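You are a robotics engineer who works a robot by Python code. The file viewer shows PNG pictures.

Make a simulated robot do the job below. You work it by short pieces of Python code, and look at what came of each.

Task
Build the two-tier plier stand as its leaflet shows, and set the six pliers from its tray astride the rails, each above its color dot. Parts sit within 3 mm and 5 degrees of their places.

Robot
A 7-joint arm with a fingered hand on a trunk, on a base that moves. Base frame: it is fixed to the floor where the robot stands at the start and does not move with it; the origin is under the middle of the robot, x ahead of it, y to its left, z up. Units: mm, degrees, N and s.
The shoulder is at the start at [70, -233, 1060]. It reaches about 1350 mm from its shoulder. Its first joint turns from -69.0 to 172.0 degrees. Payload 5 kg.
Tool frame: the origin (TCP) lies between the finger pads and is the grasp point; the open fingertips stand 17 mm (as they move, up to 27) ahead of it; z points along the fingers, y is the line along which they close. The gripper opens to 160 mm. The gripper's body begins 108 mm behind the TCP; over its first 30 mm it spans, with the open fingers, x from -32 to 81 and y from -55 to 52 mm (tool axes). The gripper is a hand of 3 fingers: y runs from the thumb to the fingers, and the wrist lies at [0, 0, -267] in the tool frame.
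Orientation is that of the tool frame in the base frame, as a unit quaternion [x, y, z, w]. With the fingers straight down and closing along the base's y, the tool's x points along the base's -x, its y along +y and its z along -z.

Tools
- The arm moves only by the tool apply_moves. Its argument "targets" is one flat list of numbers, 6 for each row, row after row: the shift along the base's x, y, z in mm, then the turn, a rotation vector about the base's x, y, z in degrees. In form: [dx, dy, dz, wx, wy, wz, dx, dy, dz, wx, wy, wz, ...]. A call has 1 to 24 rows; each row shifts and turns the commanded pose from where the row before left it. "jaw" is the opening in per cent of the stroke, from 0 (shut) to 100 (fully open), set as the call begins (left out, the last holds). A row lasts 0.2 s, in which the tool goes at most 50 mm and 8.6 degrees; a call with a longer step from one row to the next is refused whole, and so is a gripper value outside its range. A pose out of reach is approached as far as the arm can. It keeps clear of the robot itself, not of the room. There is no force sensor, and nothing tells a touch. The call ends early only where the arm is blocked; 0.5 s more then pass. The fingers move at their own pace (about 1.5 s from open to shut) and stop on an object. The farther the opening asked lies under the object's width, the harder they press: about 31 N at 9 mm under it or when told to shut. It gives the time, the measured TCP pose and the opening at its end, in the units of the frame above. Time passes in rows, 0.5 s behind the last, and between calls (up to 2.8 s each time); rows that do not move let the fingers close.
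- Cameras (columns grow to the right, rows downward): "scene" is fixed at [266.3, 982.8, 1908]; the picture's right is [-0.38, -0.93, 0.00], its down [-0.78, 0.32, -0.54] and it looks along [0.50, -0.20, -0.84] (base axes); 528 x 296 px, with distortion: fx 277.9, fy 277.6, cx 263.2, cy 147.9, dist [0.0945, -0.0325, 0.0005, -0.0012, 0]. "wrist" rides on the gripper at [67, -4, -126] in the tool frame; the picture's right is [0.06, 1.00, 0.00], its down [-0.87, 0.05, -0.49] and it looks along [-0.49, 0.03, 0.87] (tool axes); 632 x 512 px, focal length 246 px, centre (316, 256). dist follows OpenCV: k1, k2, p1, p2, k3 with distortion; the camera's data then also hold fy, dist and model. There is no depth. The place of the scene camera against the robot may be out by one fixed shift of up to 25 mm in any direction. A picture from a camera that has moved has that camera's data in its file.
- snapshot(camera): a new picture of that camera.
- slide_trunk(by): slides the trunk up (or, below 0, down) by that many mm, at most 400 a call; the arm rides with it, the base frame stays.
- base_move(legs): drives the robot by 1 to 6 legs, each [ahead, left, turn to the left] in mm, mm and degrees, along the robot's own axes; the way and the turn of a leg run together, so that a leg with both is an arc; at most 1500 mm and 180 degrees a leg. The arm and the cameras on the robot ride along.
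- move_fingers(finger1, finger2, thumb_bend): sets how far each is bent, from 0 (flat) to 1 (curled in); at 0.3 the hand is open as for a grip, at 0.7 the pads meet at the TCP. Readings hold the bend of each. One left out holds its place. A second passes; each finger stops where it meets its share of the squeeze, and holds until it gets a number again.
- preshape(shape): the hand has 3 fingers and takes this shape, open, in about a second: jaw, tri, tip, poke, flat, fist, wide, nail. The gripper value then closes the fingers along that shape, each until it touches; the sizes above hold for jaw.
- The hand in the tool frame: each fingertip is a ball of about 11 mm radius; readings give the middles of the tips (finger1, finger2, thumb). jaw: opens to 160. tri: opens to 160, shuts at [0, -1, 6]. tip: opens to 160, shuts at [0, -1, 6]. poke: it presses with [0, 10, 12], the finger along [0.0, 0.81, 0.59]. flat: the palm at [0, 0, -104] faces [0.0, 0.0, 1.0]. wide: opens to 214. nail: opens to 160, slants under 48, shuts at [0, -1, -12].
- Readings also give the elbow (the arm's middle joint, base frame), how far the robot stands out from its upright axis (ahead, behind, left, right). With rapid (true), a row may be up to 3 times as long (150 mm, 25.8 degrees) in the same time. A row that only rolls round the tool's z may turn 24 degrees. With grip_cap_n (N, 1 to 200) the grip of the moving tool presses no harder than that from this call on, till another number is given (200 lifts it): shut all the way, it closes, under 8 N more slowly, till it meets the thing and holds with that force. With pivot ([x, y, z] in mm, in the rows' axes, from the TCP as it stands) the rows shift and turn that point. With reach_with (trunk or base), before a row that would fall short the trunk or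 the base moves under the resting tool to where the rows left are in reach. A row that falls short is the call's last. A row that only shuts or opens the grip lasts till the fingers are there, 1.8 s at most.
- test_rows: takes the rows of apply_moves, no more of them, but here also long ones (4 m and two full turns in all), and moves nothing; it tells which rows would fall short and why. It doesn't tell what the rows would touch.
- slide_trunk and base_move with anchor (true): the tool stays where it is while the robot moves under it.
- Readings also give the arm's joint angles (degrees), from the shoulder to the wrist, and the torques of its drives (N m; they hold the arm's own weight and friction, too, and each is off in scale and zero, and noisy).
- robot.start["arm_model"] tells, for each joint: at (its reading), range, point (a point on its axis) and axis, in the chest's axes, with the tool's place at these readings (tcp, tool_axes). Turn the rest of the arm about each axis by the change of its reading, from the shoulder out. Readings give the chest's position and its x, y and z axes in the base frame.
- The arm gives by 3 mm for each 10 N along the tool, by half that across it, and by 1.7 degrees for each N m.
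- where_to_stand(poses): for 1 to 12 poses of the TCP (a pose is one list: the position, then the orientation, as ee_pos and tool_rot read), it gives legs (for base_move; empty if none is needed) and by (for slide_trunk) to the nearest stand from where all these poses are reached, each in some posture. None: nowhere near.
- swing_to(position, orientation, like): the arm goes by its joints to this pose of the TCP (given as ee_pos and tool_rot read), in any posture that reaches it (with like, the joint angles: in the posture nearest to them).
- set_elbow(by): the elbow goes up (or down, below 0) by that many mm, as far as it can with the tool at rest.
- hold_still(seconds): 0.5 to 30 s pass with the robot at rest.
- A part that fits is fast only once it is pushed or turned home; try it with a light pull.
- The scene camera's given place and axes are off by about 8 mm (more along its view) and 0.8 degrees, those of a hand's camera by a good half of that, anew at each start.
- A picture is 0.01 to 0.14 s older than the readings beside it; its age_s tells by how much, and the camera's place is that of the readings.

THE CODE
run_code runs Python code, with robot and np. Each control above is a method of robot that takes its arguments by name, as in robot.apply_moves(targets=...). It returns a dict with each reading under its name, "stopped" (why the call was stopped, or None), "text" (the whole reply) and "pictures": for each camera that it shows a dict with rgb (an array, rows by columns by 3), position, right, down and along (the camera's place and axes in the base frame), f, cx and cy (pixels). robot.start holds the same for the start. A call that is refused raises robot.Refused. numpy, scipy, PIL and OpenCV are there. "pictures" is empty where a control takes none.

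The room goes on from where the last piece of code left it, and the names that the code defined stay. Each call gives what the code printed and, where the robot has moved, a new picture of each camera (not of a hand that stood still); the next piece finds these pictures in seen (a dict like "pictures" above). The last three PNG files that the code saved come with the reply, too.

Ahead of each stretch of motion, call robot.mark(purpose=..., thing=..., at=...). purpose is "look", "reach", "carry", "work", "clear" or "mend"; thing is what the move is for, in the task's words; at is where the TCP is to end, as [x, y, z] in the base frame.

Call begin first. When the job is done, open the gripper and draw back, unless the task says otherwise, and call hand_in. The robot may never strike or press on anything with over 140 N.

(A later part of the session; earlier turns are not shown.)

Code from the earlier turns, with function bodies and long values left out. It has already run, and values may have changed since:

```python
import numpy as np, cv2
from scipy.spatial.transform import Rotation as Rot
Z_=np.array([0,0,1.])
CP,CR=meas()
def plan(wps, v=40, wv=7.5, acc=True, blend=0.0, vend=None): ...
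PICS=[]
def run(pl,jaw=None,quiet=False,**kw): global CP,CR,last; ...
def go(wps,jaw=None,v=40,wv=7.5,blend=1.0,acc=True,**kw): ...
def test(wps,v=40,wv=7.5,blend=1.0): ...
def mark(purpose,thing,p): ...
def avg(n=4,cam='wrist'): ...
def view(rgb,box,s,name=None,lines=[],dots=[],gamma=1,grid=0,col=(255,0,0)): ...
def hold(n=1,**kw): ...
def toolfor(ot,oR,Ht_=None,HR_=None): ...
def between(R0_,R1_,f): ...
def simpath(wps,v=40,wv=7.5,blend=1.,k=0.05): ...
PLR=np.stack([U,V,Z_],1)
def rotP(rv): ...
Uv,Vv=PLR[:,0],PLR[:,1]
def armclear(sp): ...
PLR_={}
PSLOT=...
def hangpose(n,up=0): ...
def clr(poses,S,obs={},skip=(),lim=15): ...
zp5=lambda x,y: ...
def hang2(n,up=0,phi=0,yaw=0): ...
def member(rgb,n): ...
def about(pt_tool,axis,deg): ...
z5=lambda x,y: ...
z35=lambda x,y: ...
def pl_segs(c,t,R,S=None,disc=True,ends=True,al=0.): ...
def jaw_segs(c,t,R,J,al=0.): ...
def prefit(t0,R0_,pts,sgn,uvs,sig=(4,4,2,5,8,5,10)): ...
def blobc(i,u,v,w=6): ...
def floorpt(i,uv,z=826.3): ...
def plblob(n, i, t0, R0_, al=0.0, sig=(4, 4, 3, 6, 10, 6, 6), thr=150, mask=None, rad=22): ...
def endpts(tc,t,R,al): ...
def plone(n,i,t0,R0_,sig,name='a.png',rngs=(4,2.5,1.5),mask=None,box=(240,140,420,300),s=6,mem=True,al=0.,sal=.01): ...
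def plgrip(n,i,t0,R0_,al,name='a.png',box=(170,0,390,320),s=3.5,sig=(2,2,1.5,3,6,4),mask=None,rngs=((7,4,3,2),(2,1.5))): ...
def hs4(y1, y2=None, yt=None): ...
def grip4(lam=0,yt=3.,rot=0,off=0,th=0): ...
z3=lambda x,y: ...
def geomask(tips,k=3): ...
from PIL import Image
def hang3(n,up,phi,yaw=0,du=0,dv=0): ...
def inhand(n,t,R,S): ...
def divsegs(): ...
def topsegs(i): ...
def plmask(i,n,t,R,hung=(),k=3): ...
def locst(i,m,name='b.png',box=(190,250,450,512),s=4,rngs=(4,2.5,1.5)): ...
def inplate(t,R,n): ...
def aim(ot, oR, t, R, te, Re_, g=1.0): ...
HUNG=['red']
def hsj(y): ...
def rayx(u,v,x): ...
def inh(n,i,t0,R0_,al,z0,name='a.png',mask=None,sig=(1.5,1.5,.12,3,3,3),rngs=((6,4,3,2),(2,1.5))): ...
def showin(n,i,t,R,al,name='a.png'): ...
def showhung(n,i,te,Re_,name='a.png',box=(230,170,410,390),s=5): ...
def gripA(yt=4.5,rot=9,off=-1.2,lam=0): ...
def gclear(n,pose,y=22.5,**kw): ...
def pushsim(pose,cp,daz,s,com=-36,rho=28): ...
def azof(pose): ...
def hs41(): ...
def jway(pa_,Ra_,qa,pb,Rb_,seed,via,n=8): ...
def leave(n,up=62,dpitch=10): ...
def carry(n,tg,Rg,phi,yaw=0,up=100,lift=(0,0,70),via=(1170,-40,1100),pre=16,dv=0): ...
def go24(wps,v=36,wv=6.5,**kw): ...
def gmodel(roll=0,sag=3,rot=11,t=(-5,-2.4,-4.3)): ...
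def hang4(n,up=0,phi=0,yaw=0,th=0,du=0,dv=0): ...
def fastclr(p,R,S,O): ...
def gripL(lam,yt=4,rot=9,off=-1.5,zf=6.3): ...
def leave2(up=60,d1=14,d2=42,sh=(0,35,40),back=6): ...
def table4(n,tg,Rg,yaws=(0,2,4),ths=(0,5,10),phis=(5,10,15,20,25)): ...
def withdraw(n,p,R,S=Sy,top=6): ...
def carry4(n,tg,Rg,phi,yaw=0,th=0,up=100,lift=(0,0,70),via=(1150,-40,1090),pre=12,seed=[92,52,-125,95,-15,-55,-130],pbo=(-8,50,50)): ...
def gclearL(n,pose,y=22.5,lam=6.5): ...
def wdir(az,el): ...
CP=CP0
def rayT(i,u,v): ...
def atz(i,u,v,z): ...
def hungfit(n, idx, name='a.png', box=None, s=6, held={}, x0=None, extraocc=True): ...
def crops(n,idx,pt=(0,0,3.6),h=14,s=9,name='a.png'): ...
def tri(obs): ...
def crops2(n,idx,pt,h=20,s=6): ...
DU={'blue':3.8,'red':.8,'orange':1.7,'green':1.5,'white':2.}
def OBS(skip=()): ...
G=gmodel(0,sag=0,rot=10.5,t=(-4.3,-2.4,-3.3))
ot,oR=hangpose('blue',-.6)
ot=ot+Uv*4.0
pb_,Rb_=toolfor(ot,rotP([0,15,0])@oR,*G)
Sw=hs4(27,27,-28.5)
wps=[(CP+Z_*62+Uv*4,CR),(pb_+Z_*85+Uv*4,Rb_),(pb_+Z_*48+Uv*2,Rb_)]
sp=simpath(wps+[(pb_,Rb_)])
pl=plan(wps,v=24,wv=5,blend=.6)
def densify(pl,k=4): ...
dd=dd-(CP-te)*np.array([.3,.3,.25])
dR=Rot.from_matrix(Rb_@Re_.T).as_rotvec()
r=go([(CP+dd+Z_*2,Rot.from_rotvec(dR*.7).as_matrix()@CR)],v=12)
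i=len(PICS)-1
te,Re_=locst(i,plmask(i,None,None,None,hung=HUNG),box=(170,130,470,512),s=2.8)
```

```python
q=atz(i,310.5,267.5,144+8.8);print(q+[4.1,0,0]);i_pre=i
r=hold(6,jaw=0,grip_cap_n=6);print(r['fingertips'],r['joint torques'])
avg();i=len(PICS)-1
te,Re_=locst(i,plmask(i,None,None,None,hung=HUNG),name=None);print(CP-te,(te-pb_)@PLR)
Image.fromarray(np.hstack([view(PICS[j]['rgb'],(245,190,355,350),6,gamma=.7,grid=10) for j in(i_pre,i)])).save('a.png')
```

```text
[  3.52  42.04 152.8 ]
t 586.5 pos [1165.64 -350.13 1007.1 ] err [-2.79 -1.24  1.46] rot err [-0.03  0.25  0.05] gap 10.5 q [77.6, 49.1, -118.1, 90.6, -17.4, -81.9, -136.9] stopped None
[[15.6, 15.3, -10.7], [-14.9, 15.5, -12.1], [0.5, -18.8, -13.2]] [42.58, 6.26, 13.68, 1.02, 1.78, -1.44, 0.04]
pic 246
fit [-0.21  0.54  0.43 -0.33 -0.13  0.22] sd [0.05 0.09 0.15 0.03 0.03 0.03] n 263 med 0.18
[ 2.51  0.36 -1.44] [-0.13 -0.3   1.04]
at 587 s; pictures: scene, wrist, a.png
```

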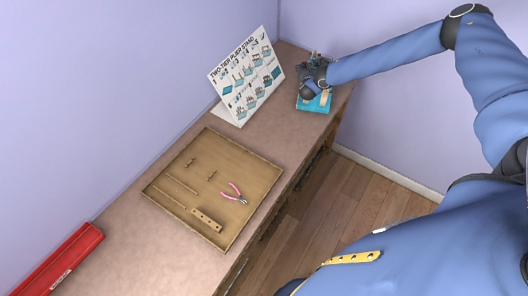

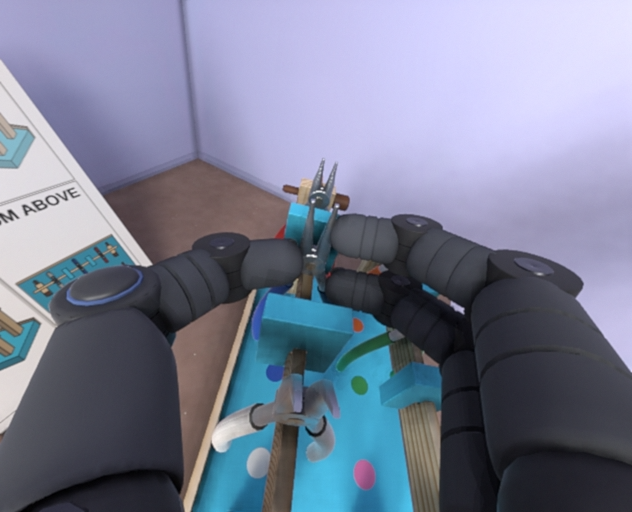

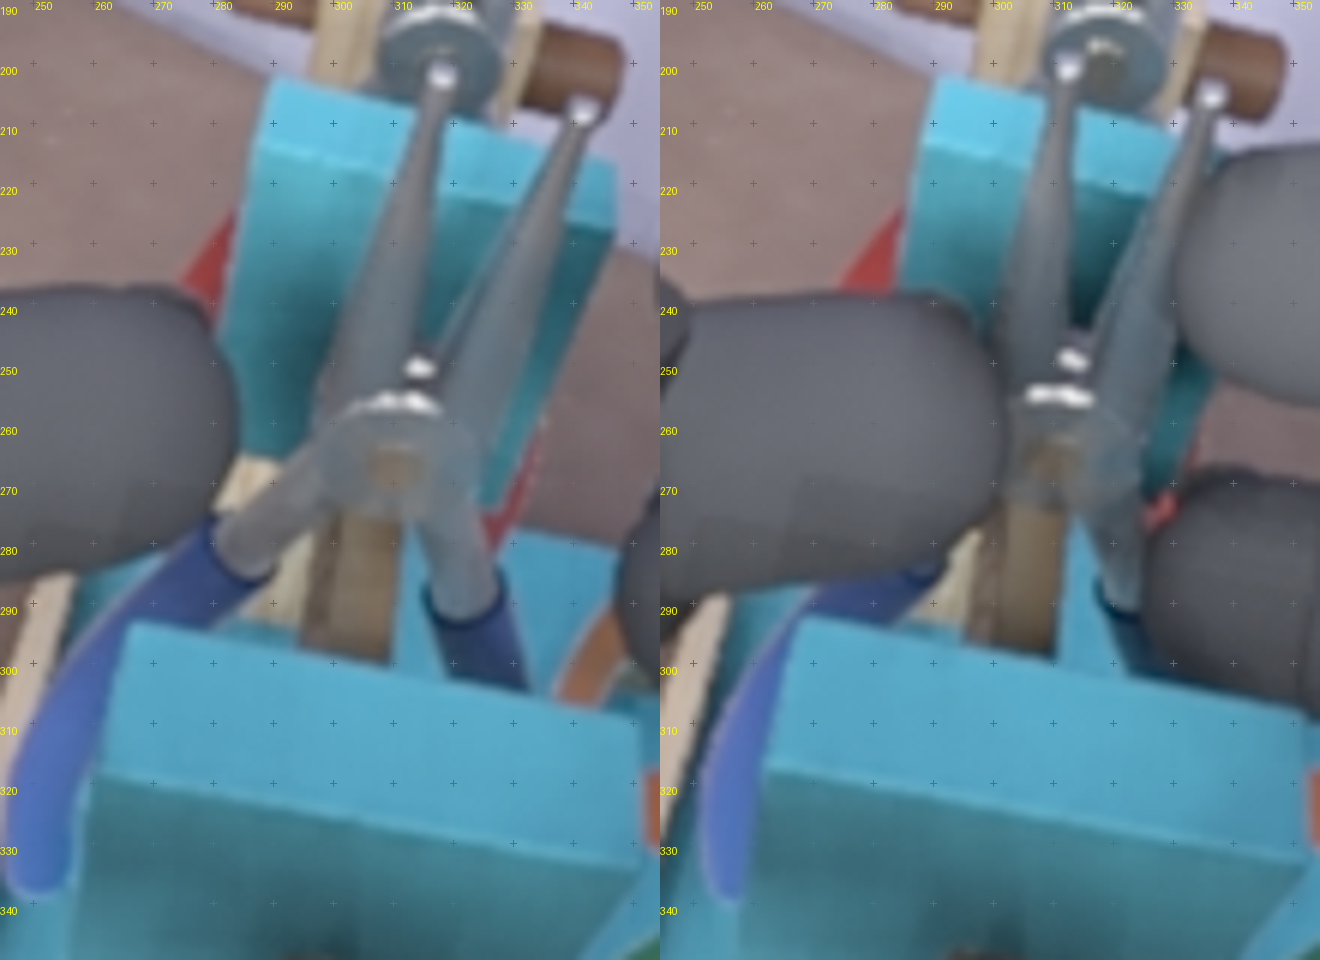

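```python
te0=te.copy();C0=CP.copy()
r=run([(C0,CR),(C0+Z_*1.5,CR),(C0+Z_*3,CR),(C0+Z_*3.2-Uv*1.8,CR),(C0+Z_*3-Uv*3.6,CR),(C0+Z_*1.5-Uv*3.8,CR),(C0+Z_*.2-Uv*3.8,CR)])
print(r['fingertips'])
avg();i=len(PICS)-1
te,Re_=locst(i,plmask(i,None,None,None,hung=HUNG),name=None);print((te-te0)@PLR)
Image.fromarray(np.hstack([view(PICS[j]['rgb'],(245,190,355,350),6,gamma=.7,grid=10) for j in(i-1,i)])).save('a.png')
```

```text
t 588.1 pos [1165.69 -346.88 1008.9 ] err [-1.4  -1.55  3.06] rot err [-0.1   0.19  0.07] gap 9.2 q [77.6, 49.2, -117.7, 91.1, -17.8, -82.3, -136.8] stopped None
[[14.8, 14.4, -12.1], [-14.5, 14.4, -12.4], [-0.9, -19.3, -12.5]]
pic 247
fit [-0.47  0.83  1.73 -0.4  -0.25  0.29] sd [0.05 0.1  0.16 0.03 0.03 0.03] n 271 med 0.23
[-3.48  0.53  3.5 ]
at 588 s; pictures: scene, wrist, a.png
```

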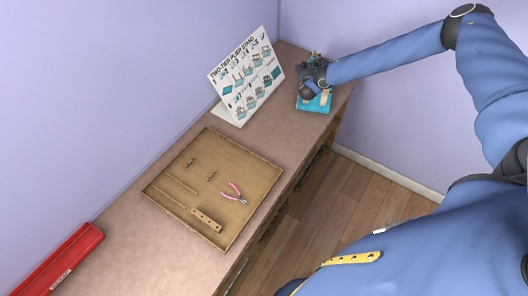

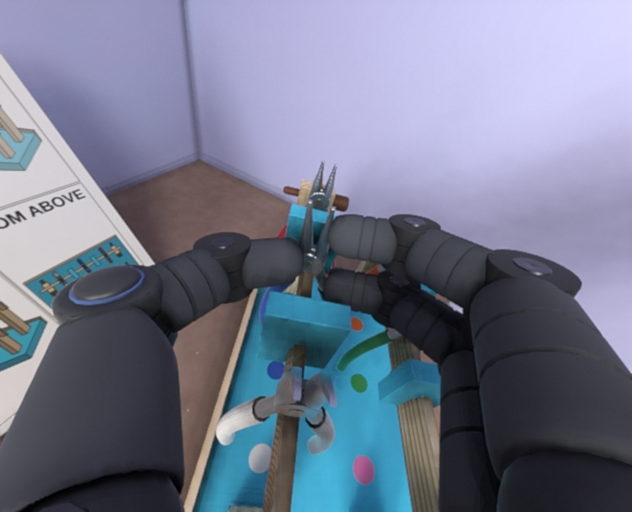

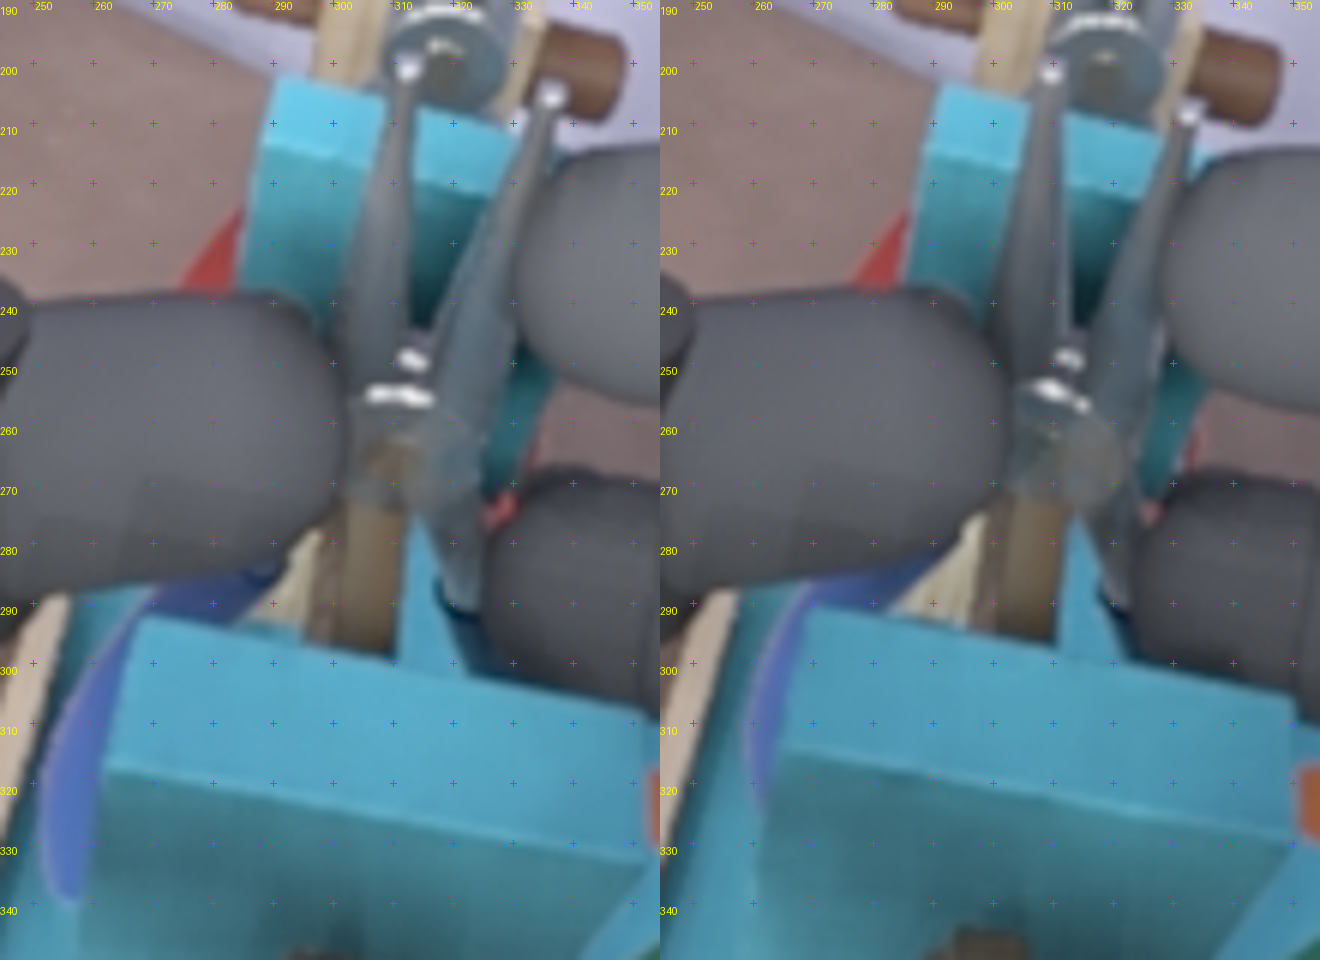

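```python
r=run([(CP-Z_*1.2-Uv*.2,CR),(CP-Z_*2.4-Uv*.4,CR)])
mark('clear','blue pliers',CP);r=hold(4,jaw=17);print(r['fingertips'])
avg();i=len(PICS)-1
te,Re_=locst(i,plmask(i,None,None,None,hung=HUNG),name=None);print((te-te0)@PLR)
showhung(['blue'],i,te,Re_,name='b.png')
view(PICS[i]['rgb'],(270,195,360,315),9,'a.png',gamma=.7,grid=10);None
```

```text
t 589.3 pos [1164.06 -346.97 1005.9 ] err [-2.9  -2.01  2.46] rot err [-0.1   0.19  0.07] gap 6.3 q [77.5, 49.1, -117.9, 90.9, -17.7, -82.2, -136.6] stopped None
t 591.4 pos [1163.78 -347.02 1005.7 ] err [-3.18 -2.06  2.26] rot err [-0.1   0.19  0.07] gap 26.7 q [77.5, 49.1, -118.0, 90.8, -17.7, -82.2, -136.6] stopped None
[[15.4, 23.4, -11.5], [-14.8, 23.8, -11.8], [-0.2, -27.0, -13.4]]
pic 248
fit [ 0.06  0.38  0.23 -0.11 -0.19  0.2 ] sd [0.04 0.07 0.1  0.02 0.02 0.03] n 280 med 0.16
[-2.73 -0.13 -1.68]
at 591 s; pictures: scene, wrist, b.png, a.png
```

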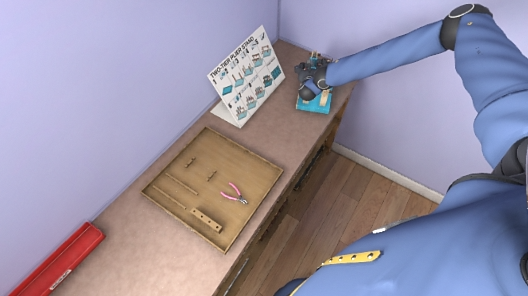

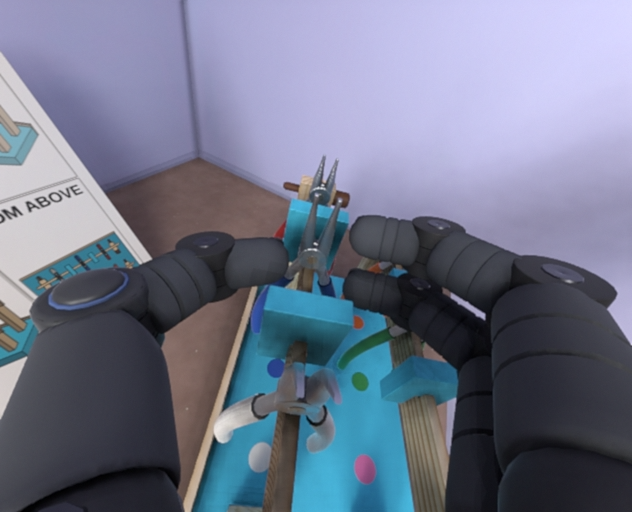

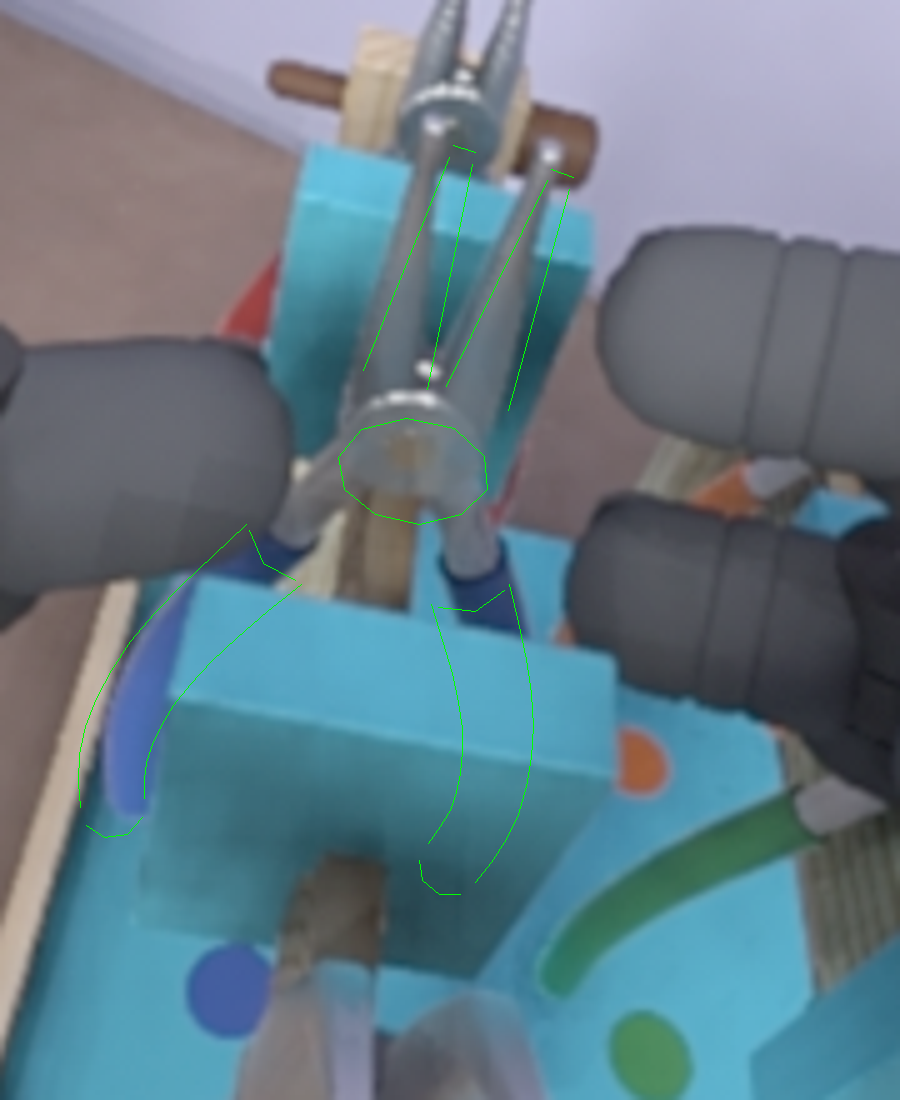

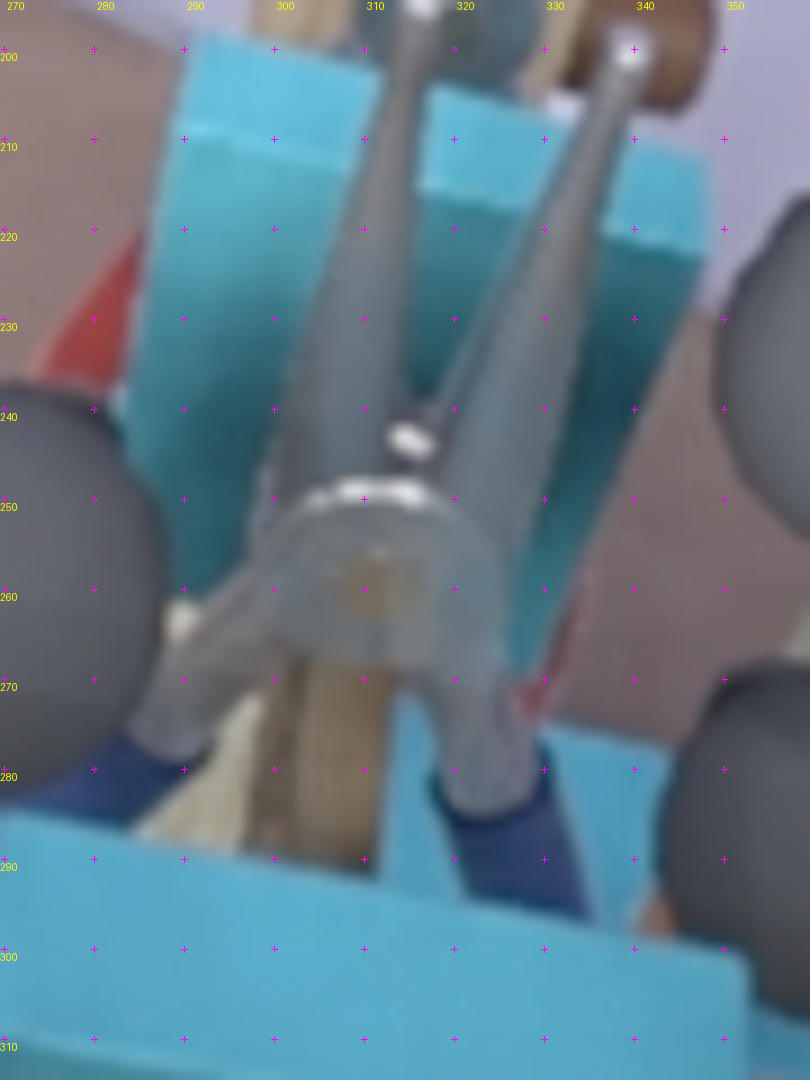

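```python
q=atz(i,311.3,259.7,144+8.8);print(q+[4.1,0,0]);ub=q[0]+4.1
ot=hangpose('blue',-.7)[0]+Uv*ub;pb_,Rb_=toolfor(ot,rotP([0,14,0])@oR,*gmodel(0,sag=0,rot=10,t=(-4,-2.6,-4.3)))
print(((np.array([[15,14.5,-11.6],[-15,14.5,-11.6],[0,-16.8,-13.3]])@Rb_.T+pb_-ot)@oR).round(1).tolist(),clr([(pb_,Rb_)],hs4(24,24,-27),OBS(),lim=10),(pb_-te)@PLR)
mark('mend','blue pliers (4 mm off their dot)',pb_)
r=go([(CP+pb_-te,Rb_@Re_.T@CR)],v=4)
avg();i=len(PICS)-1
te,Re_=locst(i,plmask(i,None,None,None,hung=HUNG),name=None);print((te-pb_)@PLR)
print(((np.array([[15,14.5,-11.6],[-15,14.5,-11.6],[0,-16.8,-13.3]])@Re_.T+te-ot)@oR).round(1).tolist(),clr([(te,Re_)],hs4(24,24,-27),OBS(),lim=10))
view(PICS[i]['rgb'],(270,195,360,315),9,'a.png',gamma=.7,grid=10);None
```

```text
[  4.44  42.59 152.8 ]
[[13.5, 22.8, 1.8], [18.8, -5.9, 9.0], [-14.7, 3.6, 8.4]] {'bL': (3.7, 0, [-20, -21, -119]), 'pbL': (5.1, 0, [-20, -42, -119]), 'blue': (6.0, 0, [15, 24, -12]), 'rB': (6.8, 0, [-20, 0, -119])} [4.13 0.14 0.11]
t 592.4 pos [1168.16 -352.11 1005.2 ] err [-0.38 -3.33  1.65] rot err [-0.22 -0.02 -0.13] gap 26.7 q [78.2, 48.2, -119.9, 89.9, -16.4, -82.8, -135.6] stopped None
pic 249
fit [-1.47  0.86 -0.35  0.03 -0.02  0.27] sd [0.04 0.07 0.12 0.02 0.02 0.03] n 257 med 0.17
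[ 0.57 -0.33 -0.42]
[[13.9, 22.4, 1.3], [19.0, -6.3, 8.4], [-14.4, 3.2, 7.8]] {'bL': (3.2, 0, [-20, -21, -119]), 'pbL': (4.6, 0, [-20, -42, -119]), 'blue': (6.3, 0, [15, 24, -12]), 'rB': (6.4, 0, [-20, 0, -119])}
at 592 s; pictures: scene, wrist, a.png
```

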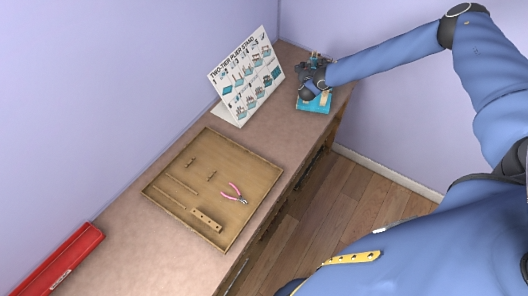

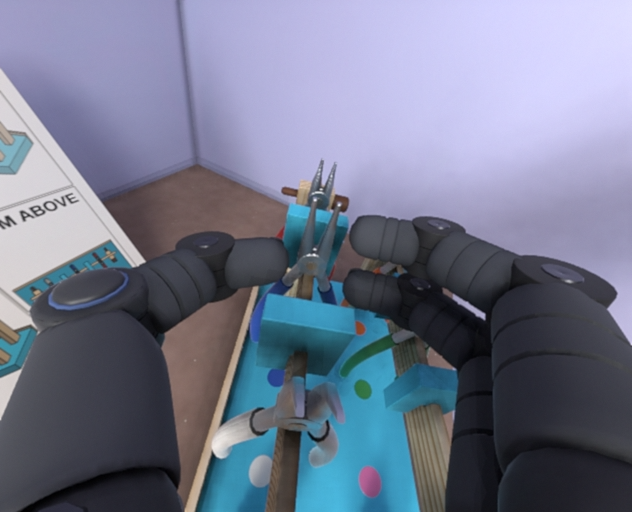

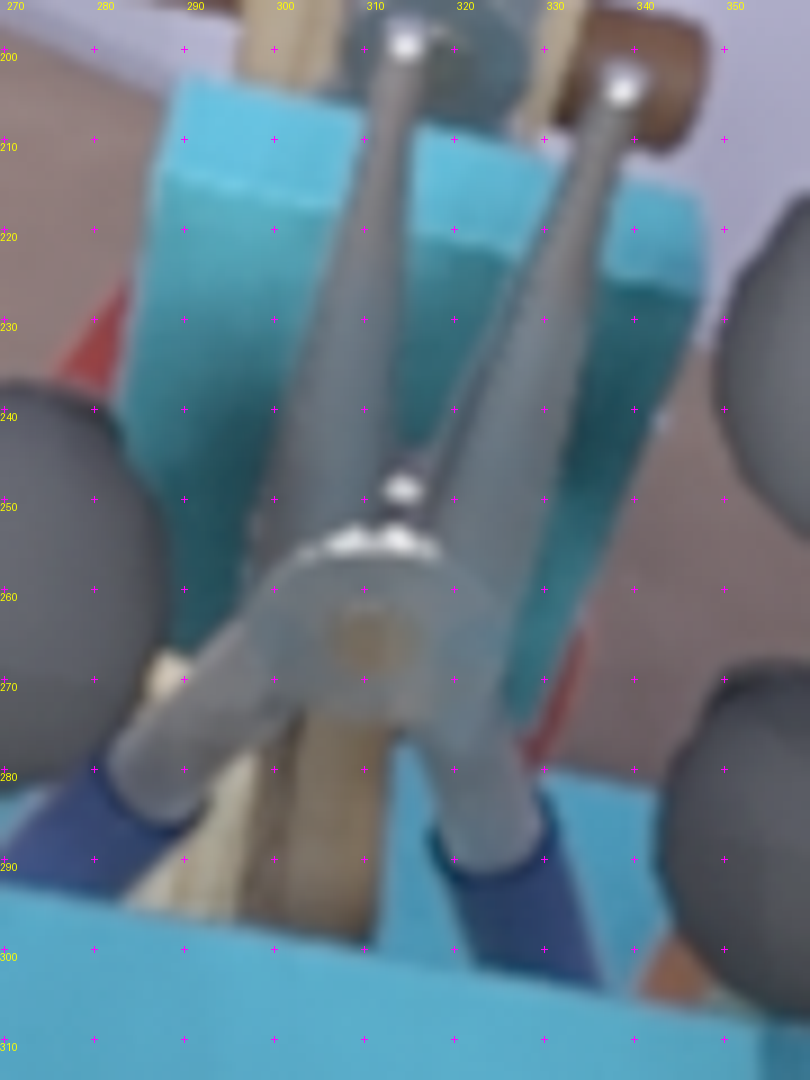

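```python
q=atz(i,310.8,265.6,144+8.8);print(q+[4.1,0,0]);i_pre=i;te0,Re0=te.copy(),Re_.copy()
r=hold(9,jaw=0,grip_cap_n=10);print(r['fingertips'],r['joint torques'])
avg();i1=len(PICS)-1
if r['finger_gap']<10:
    r=go([(CP+Z_*7,CR)],v=4);print(r['fingertips'],r['joint torques'])
    avg()
i=len(PICS)-1
te,Re_=locst(i,plmask(i,None,None,None,hung=HUNG),name=None);print((te-te0)@PLR)
Image.fromarray(np.hstack([view(PICS[j]['rgb'],(245,185,350,350),4.5,gamma=.7,grid=10) for j in(i_pre,i1,i)])).save('a.png')
```

```text
[  4.52  42.5  152.8 ]
t 594.8 pos [1168.27 -352.3  1005.5 ] err [-0.27 -3.53  1.95] rot err [-0.14  0.14 -0.05] gap 11.9 q [78.1, 48.3, -119.8, 89.9, -16.4, -82.8, -135.6] stopped None
[[14.9, 15.1, -11.7], [-14.6, 16.2, -11.7], [0.8, -18.1, -14.2]] [41.81, 5.66, 13.32, 1.67, 1.77, -1.5, 0.15]
pic 250
fit [-0.91  0.99 -0.01 -0.15 -0.08  0.2 ] sd [0.05 0.08 0.14 0.03 0.02 0.03] n 242 med 0.15
[0.28 0.62 0.62]
at 595 s; pictures: scene, wrist, a.png
```

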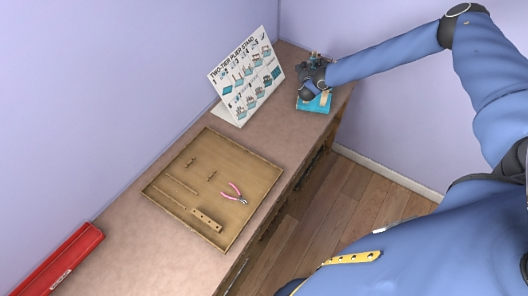

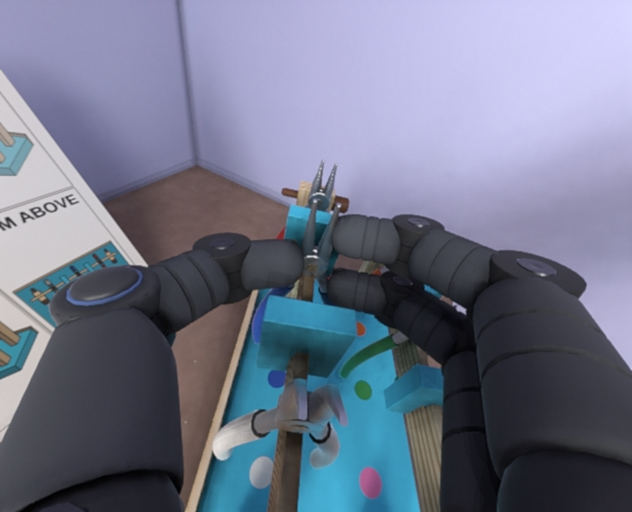

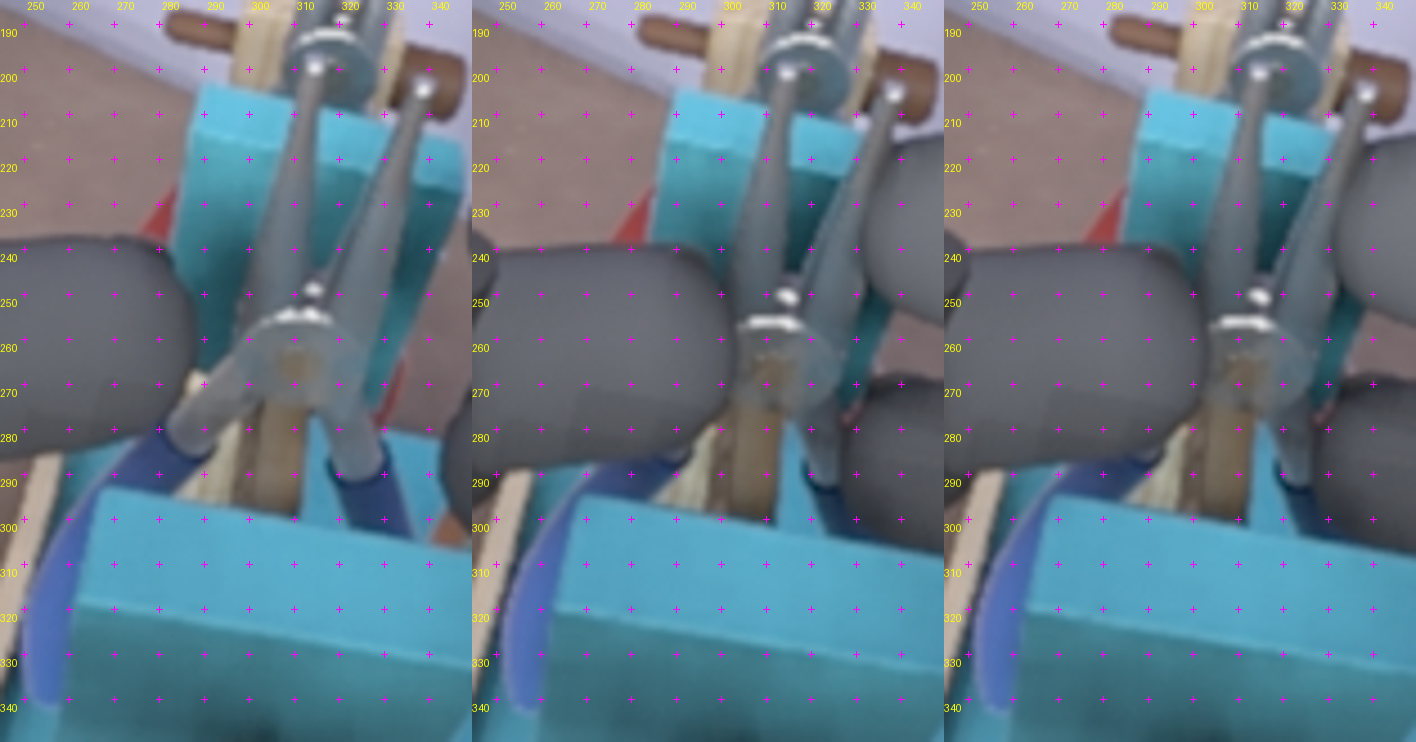

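```python
r=go([(CP+Z_*7,CR)],v=3);print(r['fingertips'],r['joint torques'])
avg();i=len(PICS)-1
te,Re_=locst(i,plmask(i,None,None,None,hung=HUNG),name=None);print((te-te0)@PLR)
Image.fromarray(np.hstack([view(PICS[j]['rgb'],(245,185,350,360),6,gamma=.7,grid=10) for j in(i1,i)])).save('a.png')
```

```text
t 596.4 pos [1167.96 -350.64 1012.6 ] err [-0.58 -1.86  2.05] rot err [-0.14  0.14 -0.05] gap 10.5 q [78.3, 48.7, -119.2, 90.5, -17.0, -83.0, -135.8] stopped None
[[14.9, 15.1, -11.7], [-15.0, 15.1, -11.4], [-0.4, -18.5, -12.9]] [43.25, 4.71, 14.93, 0.12, 1.91, -1.85, 0.28]
pic 251
fit [-1.21  1.16  1.53 -0.31 -0.32  0.23] sd [0.05 0.1  0.17 0.03 0.03 0.03] n 263 med 0.23
[-1.4   1.11  8.76]
at 596 s; pictures: scene, wrist, a.png
```

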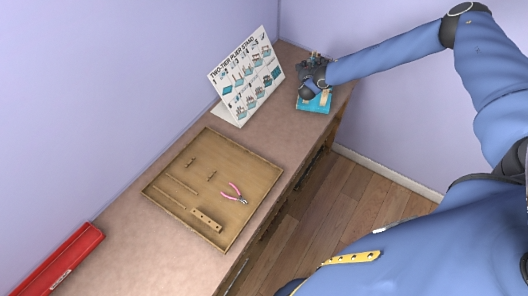

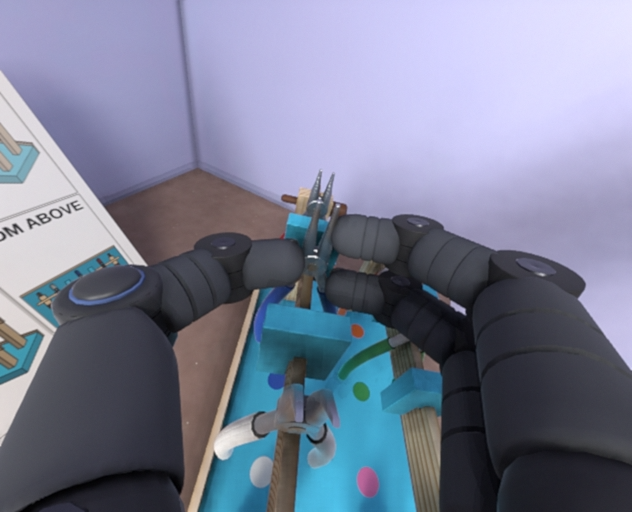

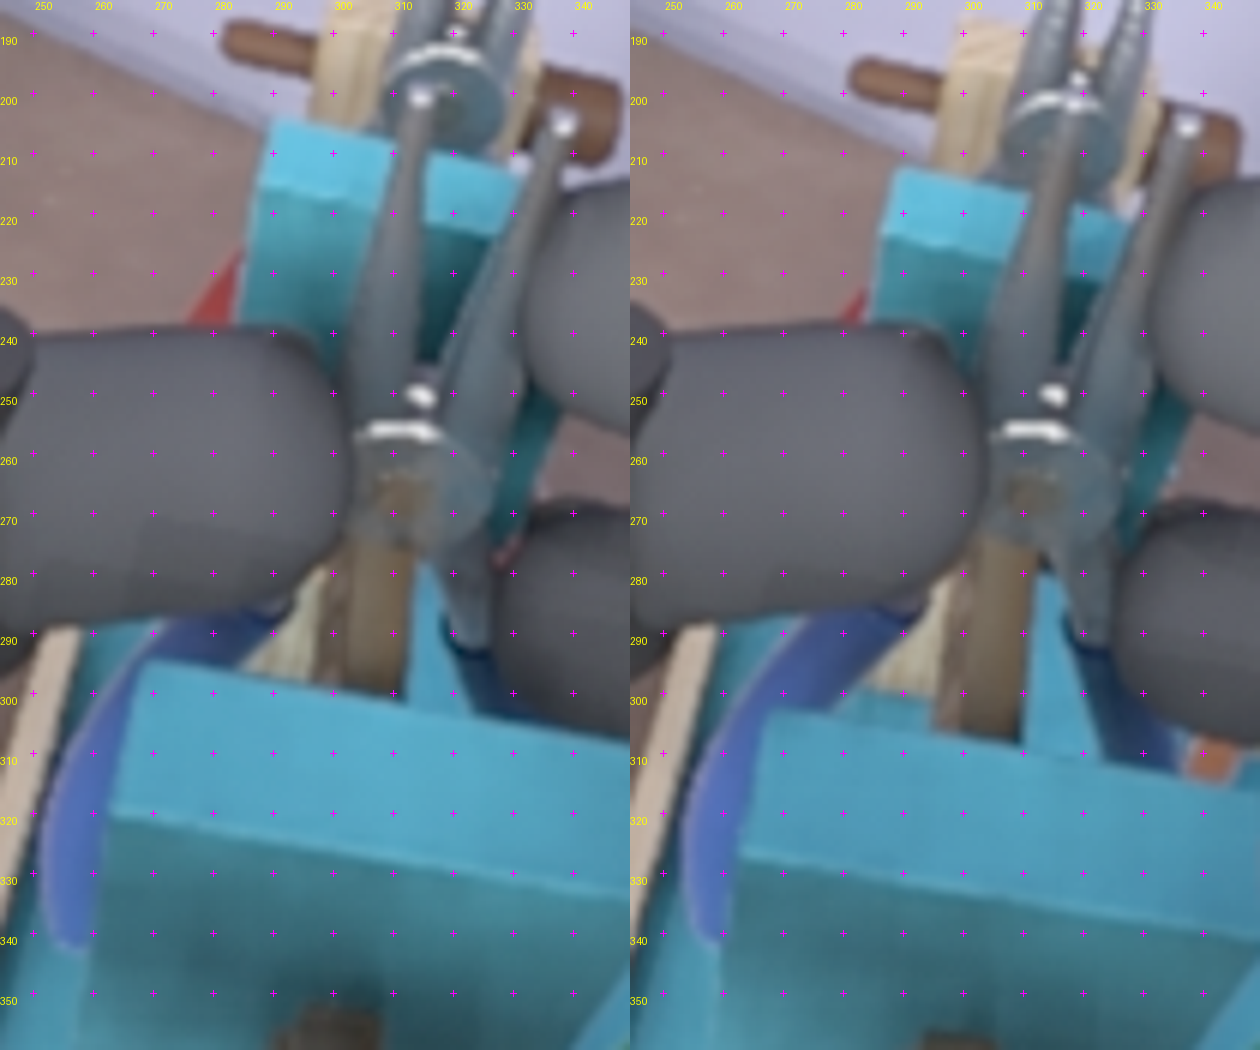

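```python
r=go([(CP+PLR@np.array([-3.6,-.3,-1.5]),CR),(CP+PLR@np.array([-3.8,-.4,-6]),CR)],v=3,blend=.3);print(r['fingertips'],r['joint torques'])
avg();i=len(PICS)-1
te,Re_=locst(i,plmask(i,None,None,None,hung=HUNG),name=None);e=(te-te0)@PLR;print(e)
if -5.5<e[0]<-2.7 and e[2]<3.2:
    mark('clear','blue pliers',CP);r=hold(4,jaw=17);avg()
    te,Re_=locst(len(PICS)-1,plmask(len(PICS)-1,None,None,None,hung=HUNG),name=None);print((te-te0)@PLR)
Image.fromarray(np.hstack([view(PICS[j]['rgb'],(245,185,350,360),6,gamma=.7,grid=10) for j in(i,len(PICS)-1)])).save('a.png');i=len(PICS)-1
```

```text
t 597.7 pos [1164.8  -347.12 1007.4 ] err [-2.02 -1.75  2.85] rot err [-0.14  0.14 -0.05] gap 10.2 q [78.1, 48.5, -119.7, 90.6, -16.8, -83.3, -135.4] stopped None
[[14.9, 15.1, -11.7], [-15.0, 14.3, -11.7], [-0.4, -18.5, -12.9]] [41.25, 5.42, 14.78, 0.36, 1.52, -1.42, 0.11]
pic 252
fit [ 0.02 -0.16 -0.27 -0.01  0.08  0.3 ] sd [0.06 0.09 0.13 0.03 0.02 0.04] n 245 med 0.15
[-3.82  0.12  1.94]
t 599.8 pos [1164.69 -347.28 1006.9 ] err [-2.14 -1.92  2.35] rot err [-0.14  0.14 -0.05] gap 25.2 q [78.1, 48.5, -119.7, 90.6, -16.8, -83.3, -135.4] stopped None
pic 253
fit [-0.84  0.42  0.25 -0.2  -0.19  0.21] sd [0.05 0.09 0.14 0.03 0.02 0.03] n 274 med 0.22
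[-4.65 -0.6   2.02]
at 600 s; pictures: scene, wrist, a.png
```

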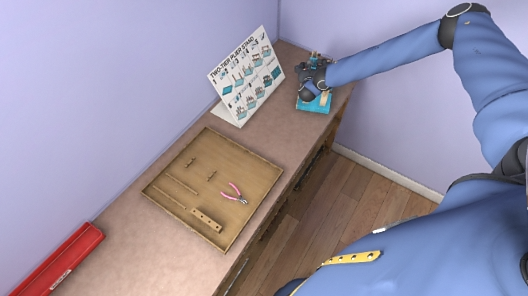

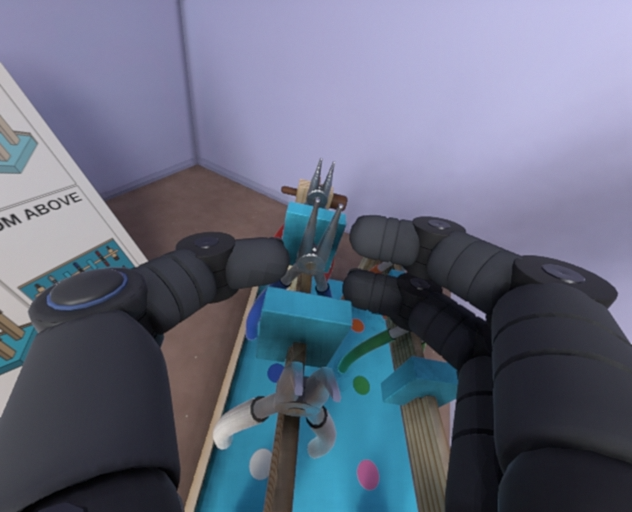

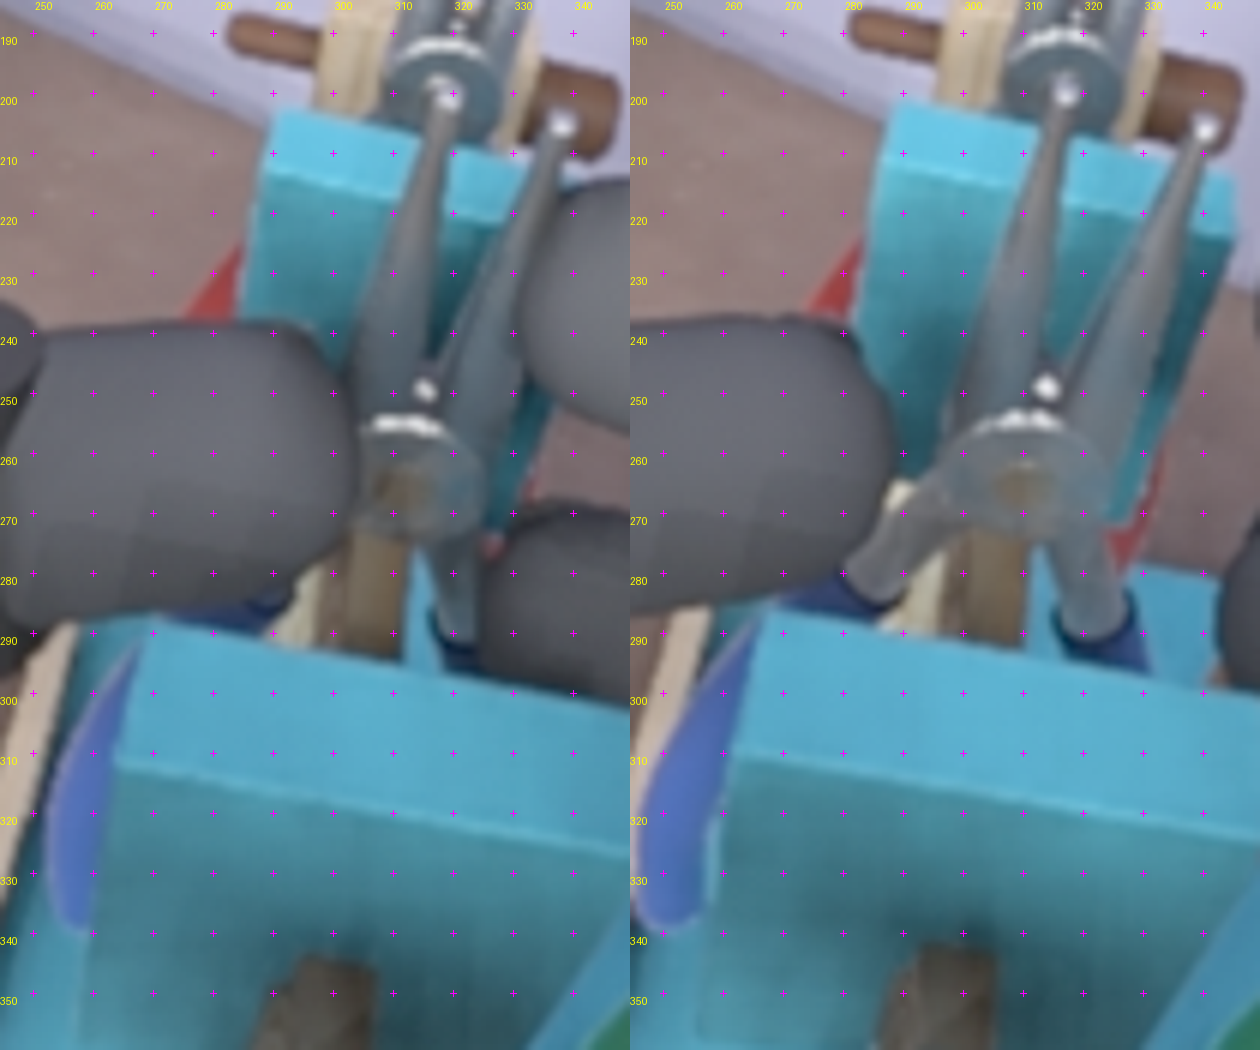

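```python
q=atz(i,310.2,265.5,144+8.8);print('blue',q+[4.1,0,0]);DU['blue']=q[0]+4.1
view(PICS[i]['rgb'],(200,350,360,480),7,'a.png',gamma=.8,grid=10)
member.bg='tray'
gt,gR=gripL(7.5,yt=4,rot=9,off=-1.5)
pg,Rg_=toolfor(*PLR_['pink'],gt,gR);print(pg,clr([(pg,Rg_)],hs4(24,24,-26.5),OBS(),lim=15))
ph=pg+Z_*18
w0=[(CP+Z_*30-Uv*2,CR)]+leave2(up=72,d1=10,d2=36,sh=(0,30,45),back=4);sp=simpath(w0);print(sp[-1].round())
w=jway(*w0[-1],sp[-1][:7],ph+Z_*60,Rg_,[78,13,-116,101,-64,-19,55],via=[1140,60,1060])
wps=w0+w+[(ph,Rg_)]
sp=simpath(wps);armclear(sp);print(sp[::4].round())
pl=plan(wps,42,8.2);print(len(pl),clr([(p+te-CP,R) for p,R in densify(pl)],hs4(24,24,-26.5),OBS(),lim=25));test(wps)
```

```text
blue [  1.82  41.93 152.8 ]
[1098.22  350.79  827.28] {'table': (1.5, 0, [-20, 16, 0]), 'pink': (6.6, 0, [15, 24, -12])}
[  35.   14.   14.   92.  -84. -104. -172.   14.]
qb [  89.    5. -123.  108.  -66.  -13.   72.] 0.0
arm min l [-237. -204. -142. -176.] min z [ 978. 1162. 1086. 1055.] margin 0.0 end [  73.   10. -110.  101.  -78.  -25.   63.    0.]
[[  78.   49. -118.   91.  -18.  -83. -136.    0.]
 [  38.   37.  -20.   93.  -84.  -85. -142.    0.]
 [  22.   16.   10.  109.  -64.  -87. -170.    0.]
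 [  16.   -5.   29.  119.  -73.  -75. -163.    0.]
 [   9.   16.    8.  123.  -81.  -53. -104.    0.]
 [  21.   33.  -26.  123.  -81.  -46.  -48.    0.]
 [  54.   34.  -74.  119.  -83.  -40.   11.    0.]
 [  75.   16. -104.  110.  -82.  -26.   58.    0.]]
31 {'blue': (6.3, 0, [-5, -19, 0]), 'DBL': (8.1, 1, [0, -31, -15]), 'bL': (10.8, 0, [-20, -21, -119]), 'pbL': (11.8, 0, [-20, -42, -119]), 'rB': (12.1, 0, [-20, -21, -119]), 'pink': (13.4, 123, [-20, 16, 0]), 'DBR': (20.5, 0, [5, -19, 0]), 'table': (22.1, 123, [-20, 16, 0]), 'green': (24.1, 0, [-15, 48, -21]), 'white': (24.6, 0, [0, -41, -104])}
32 every row is in reach
fingertips at the last pose, as now bent (base frame): [[677.0, 920.0, 855.0], [700.0, 939.0, 855.0], [720.0, 891.0, 863.0]]
at 600 s; pictures: scene, wrist, a.png
```

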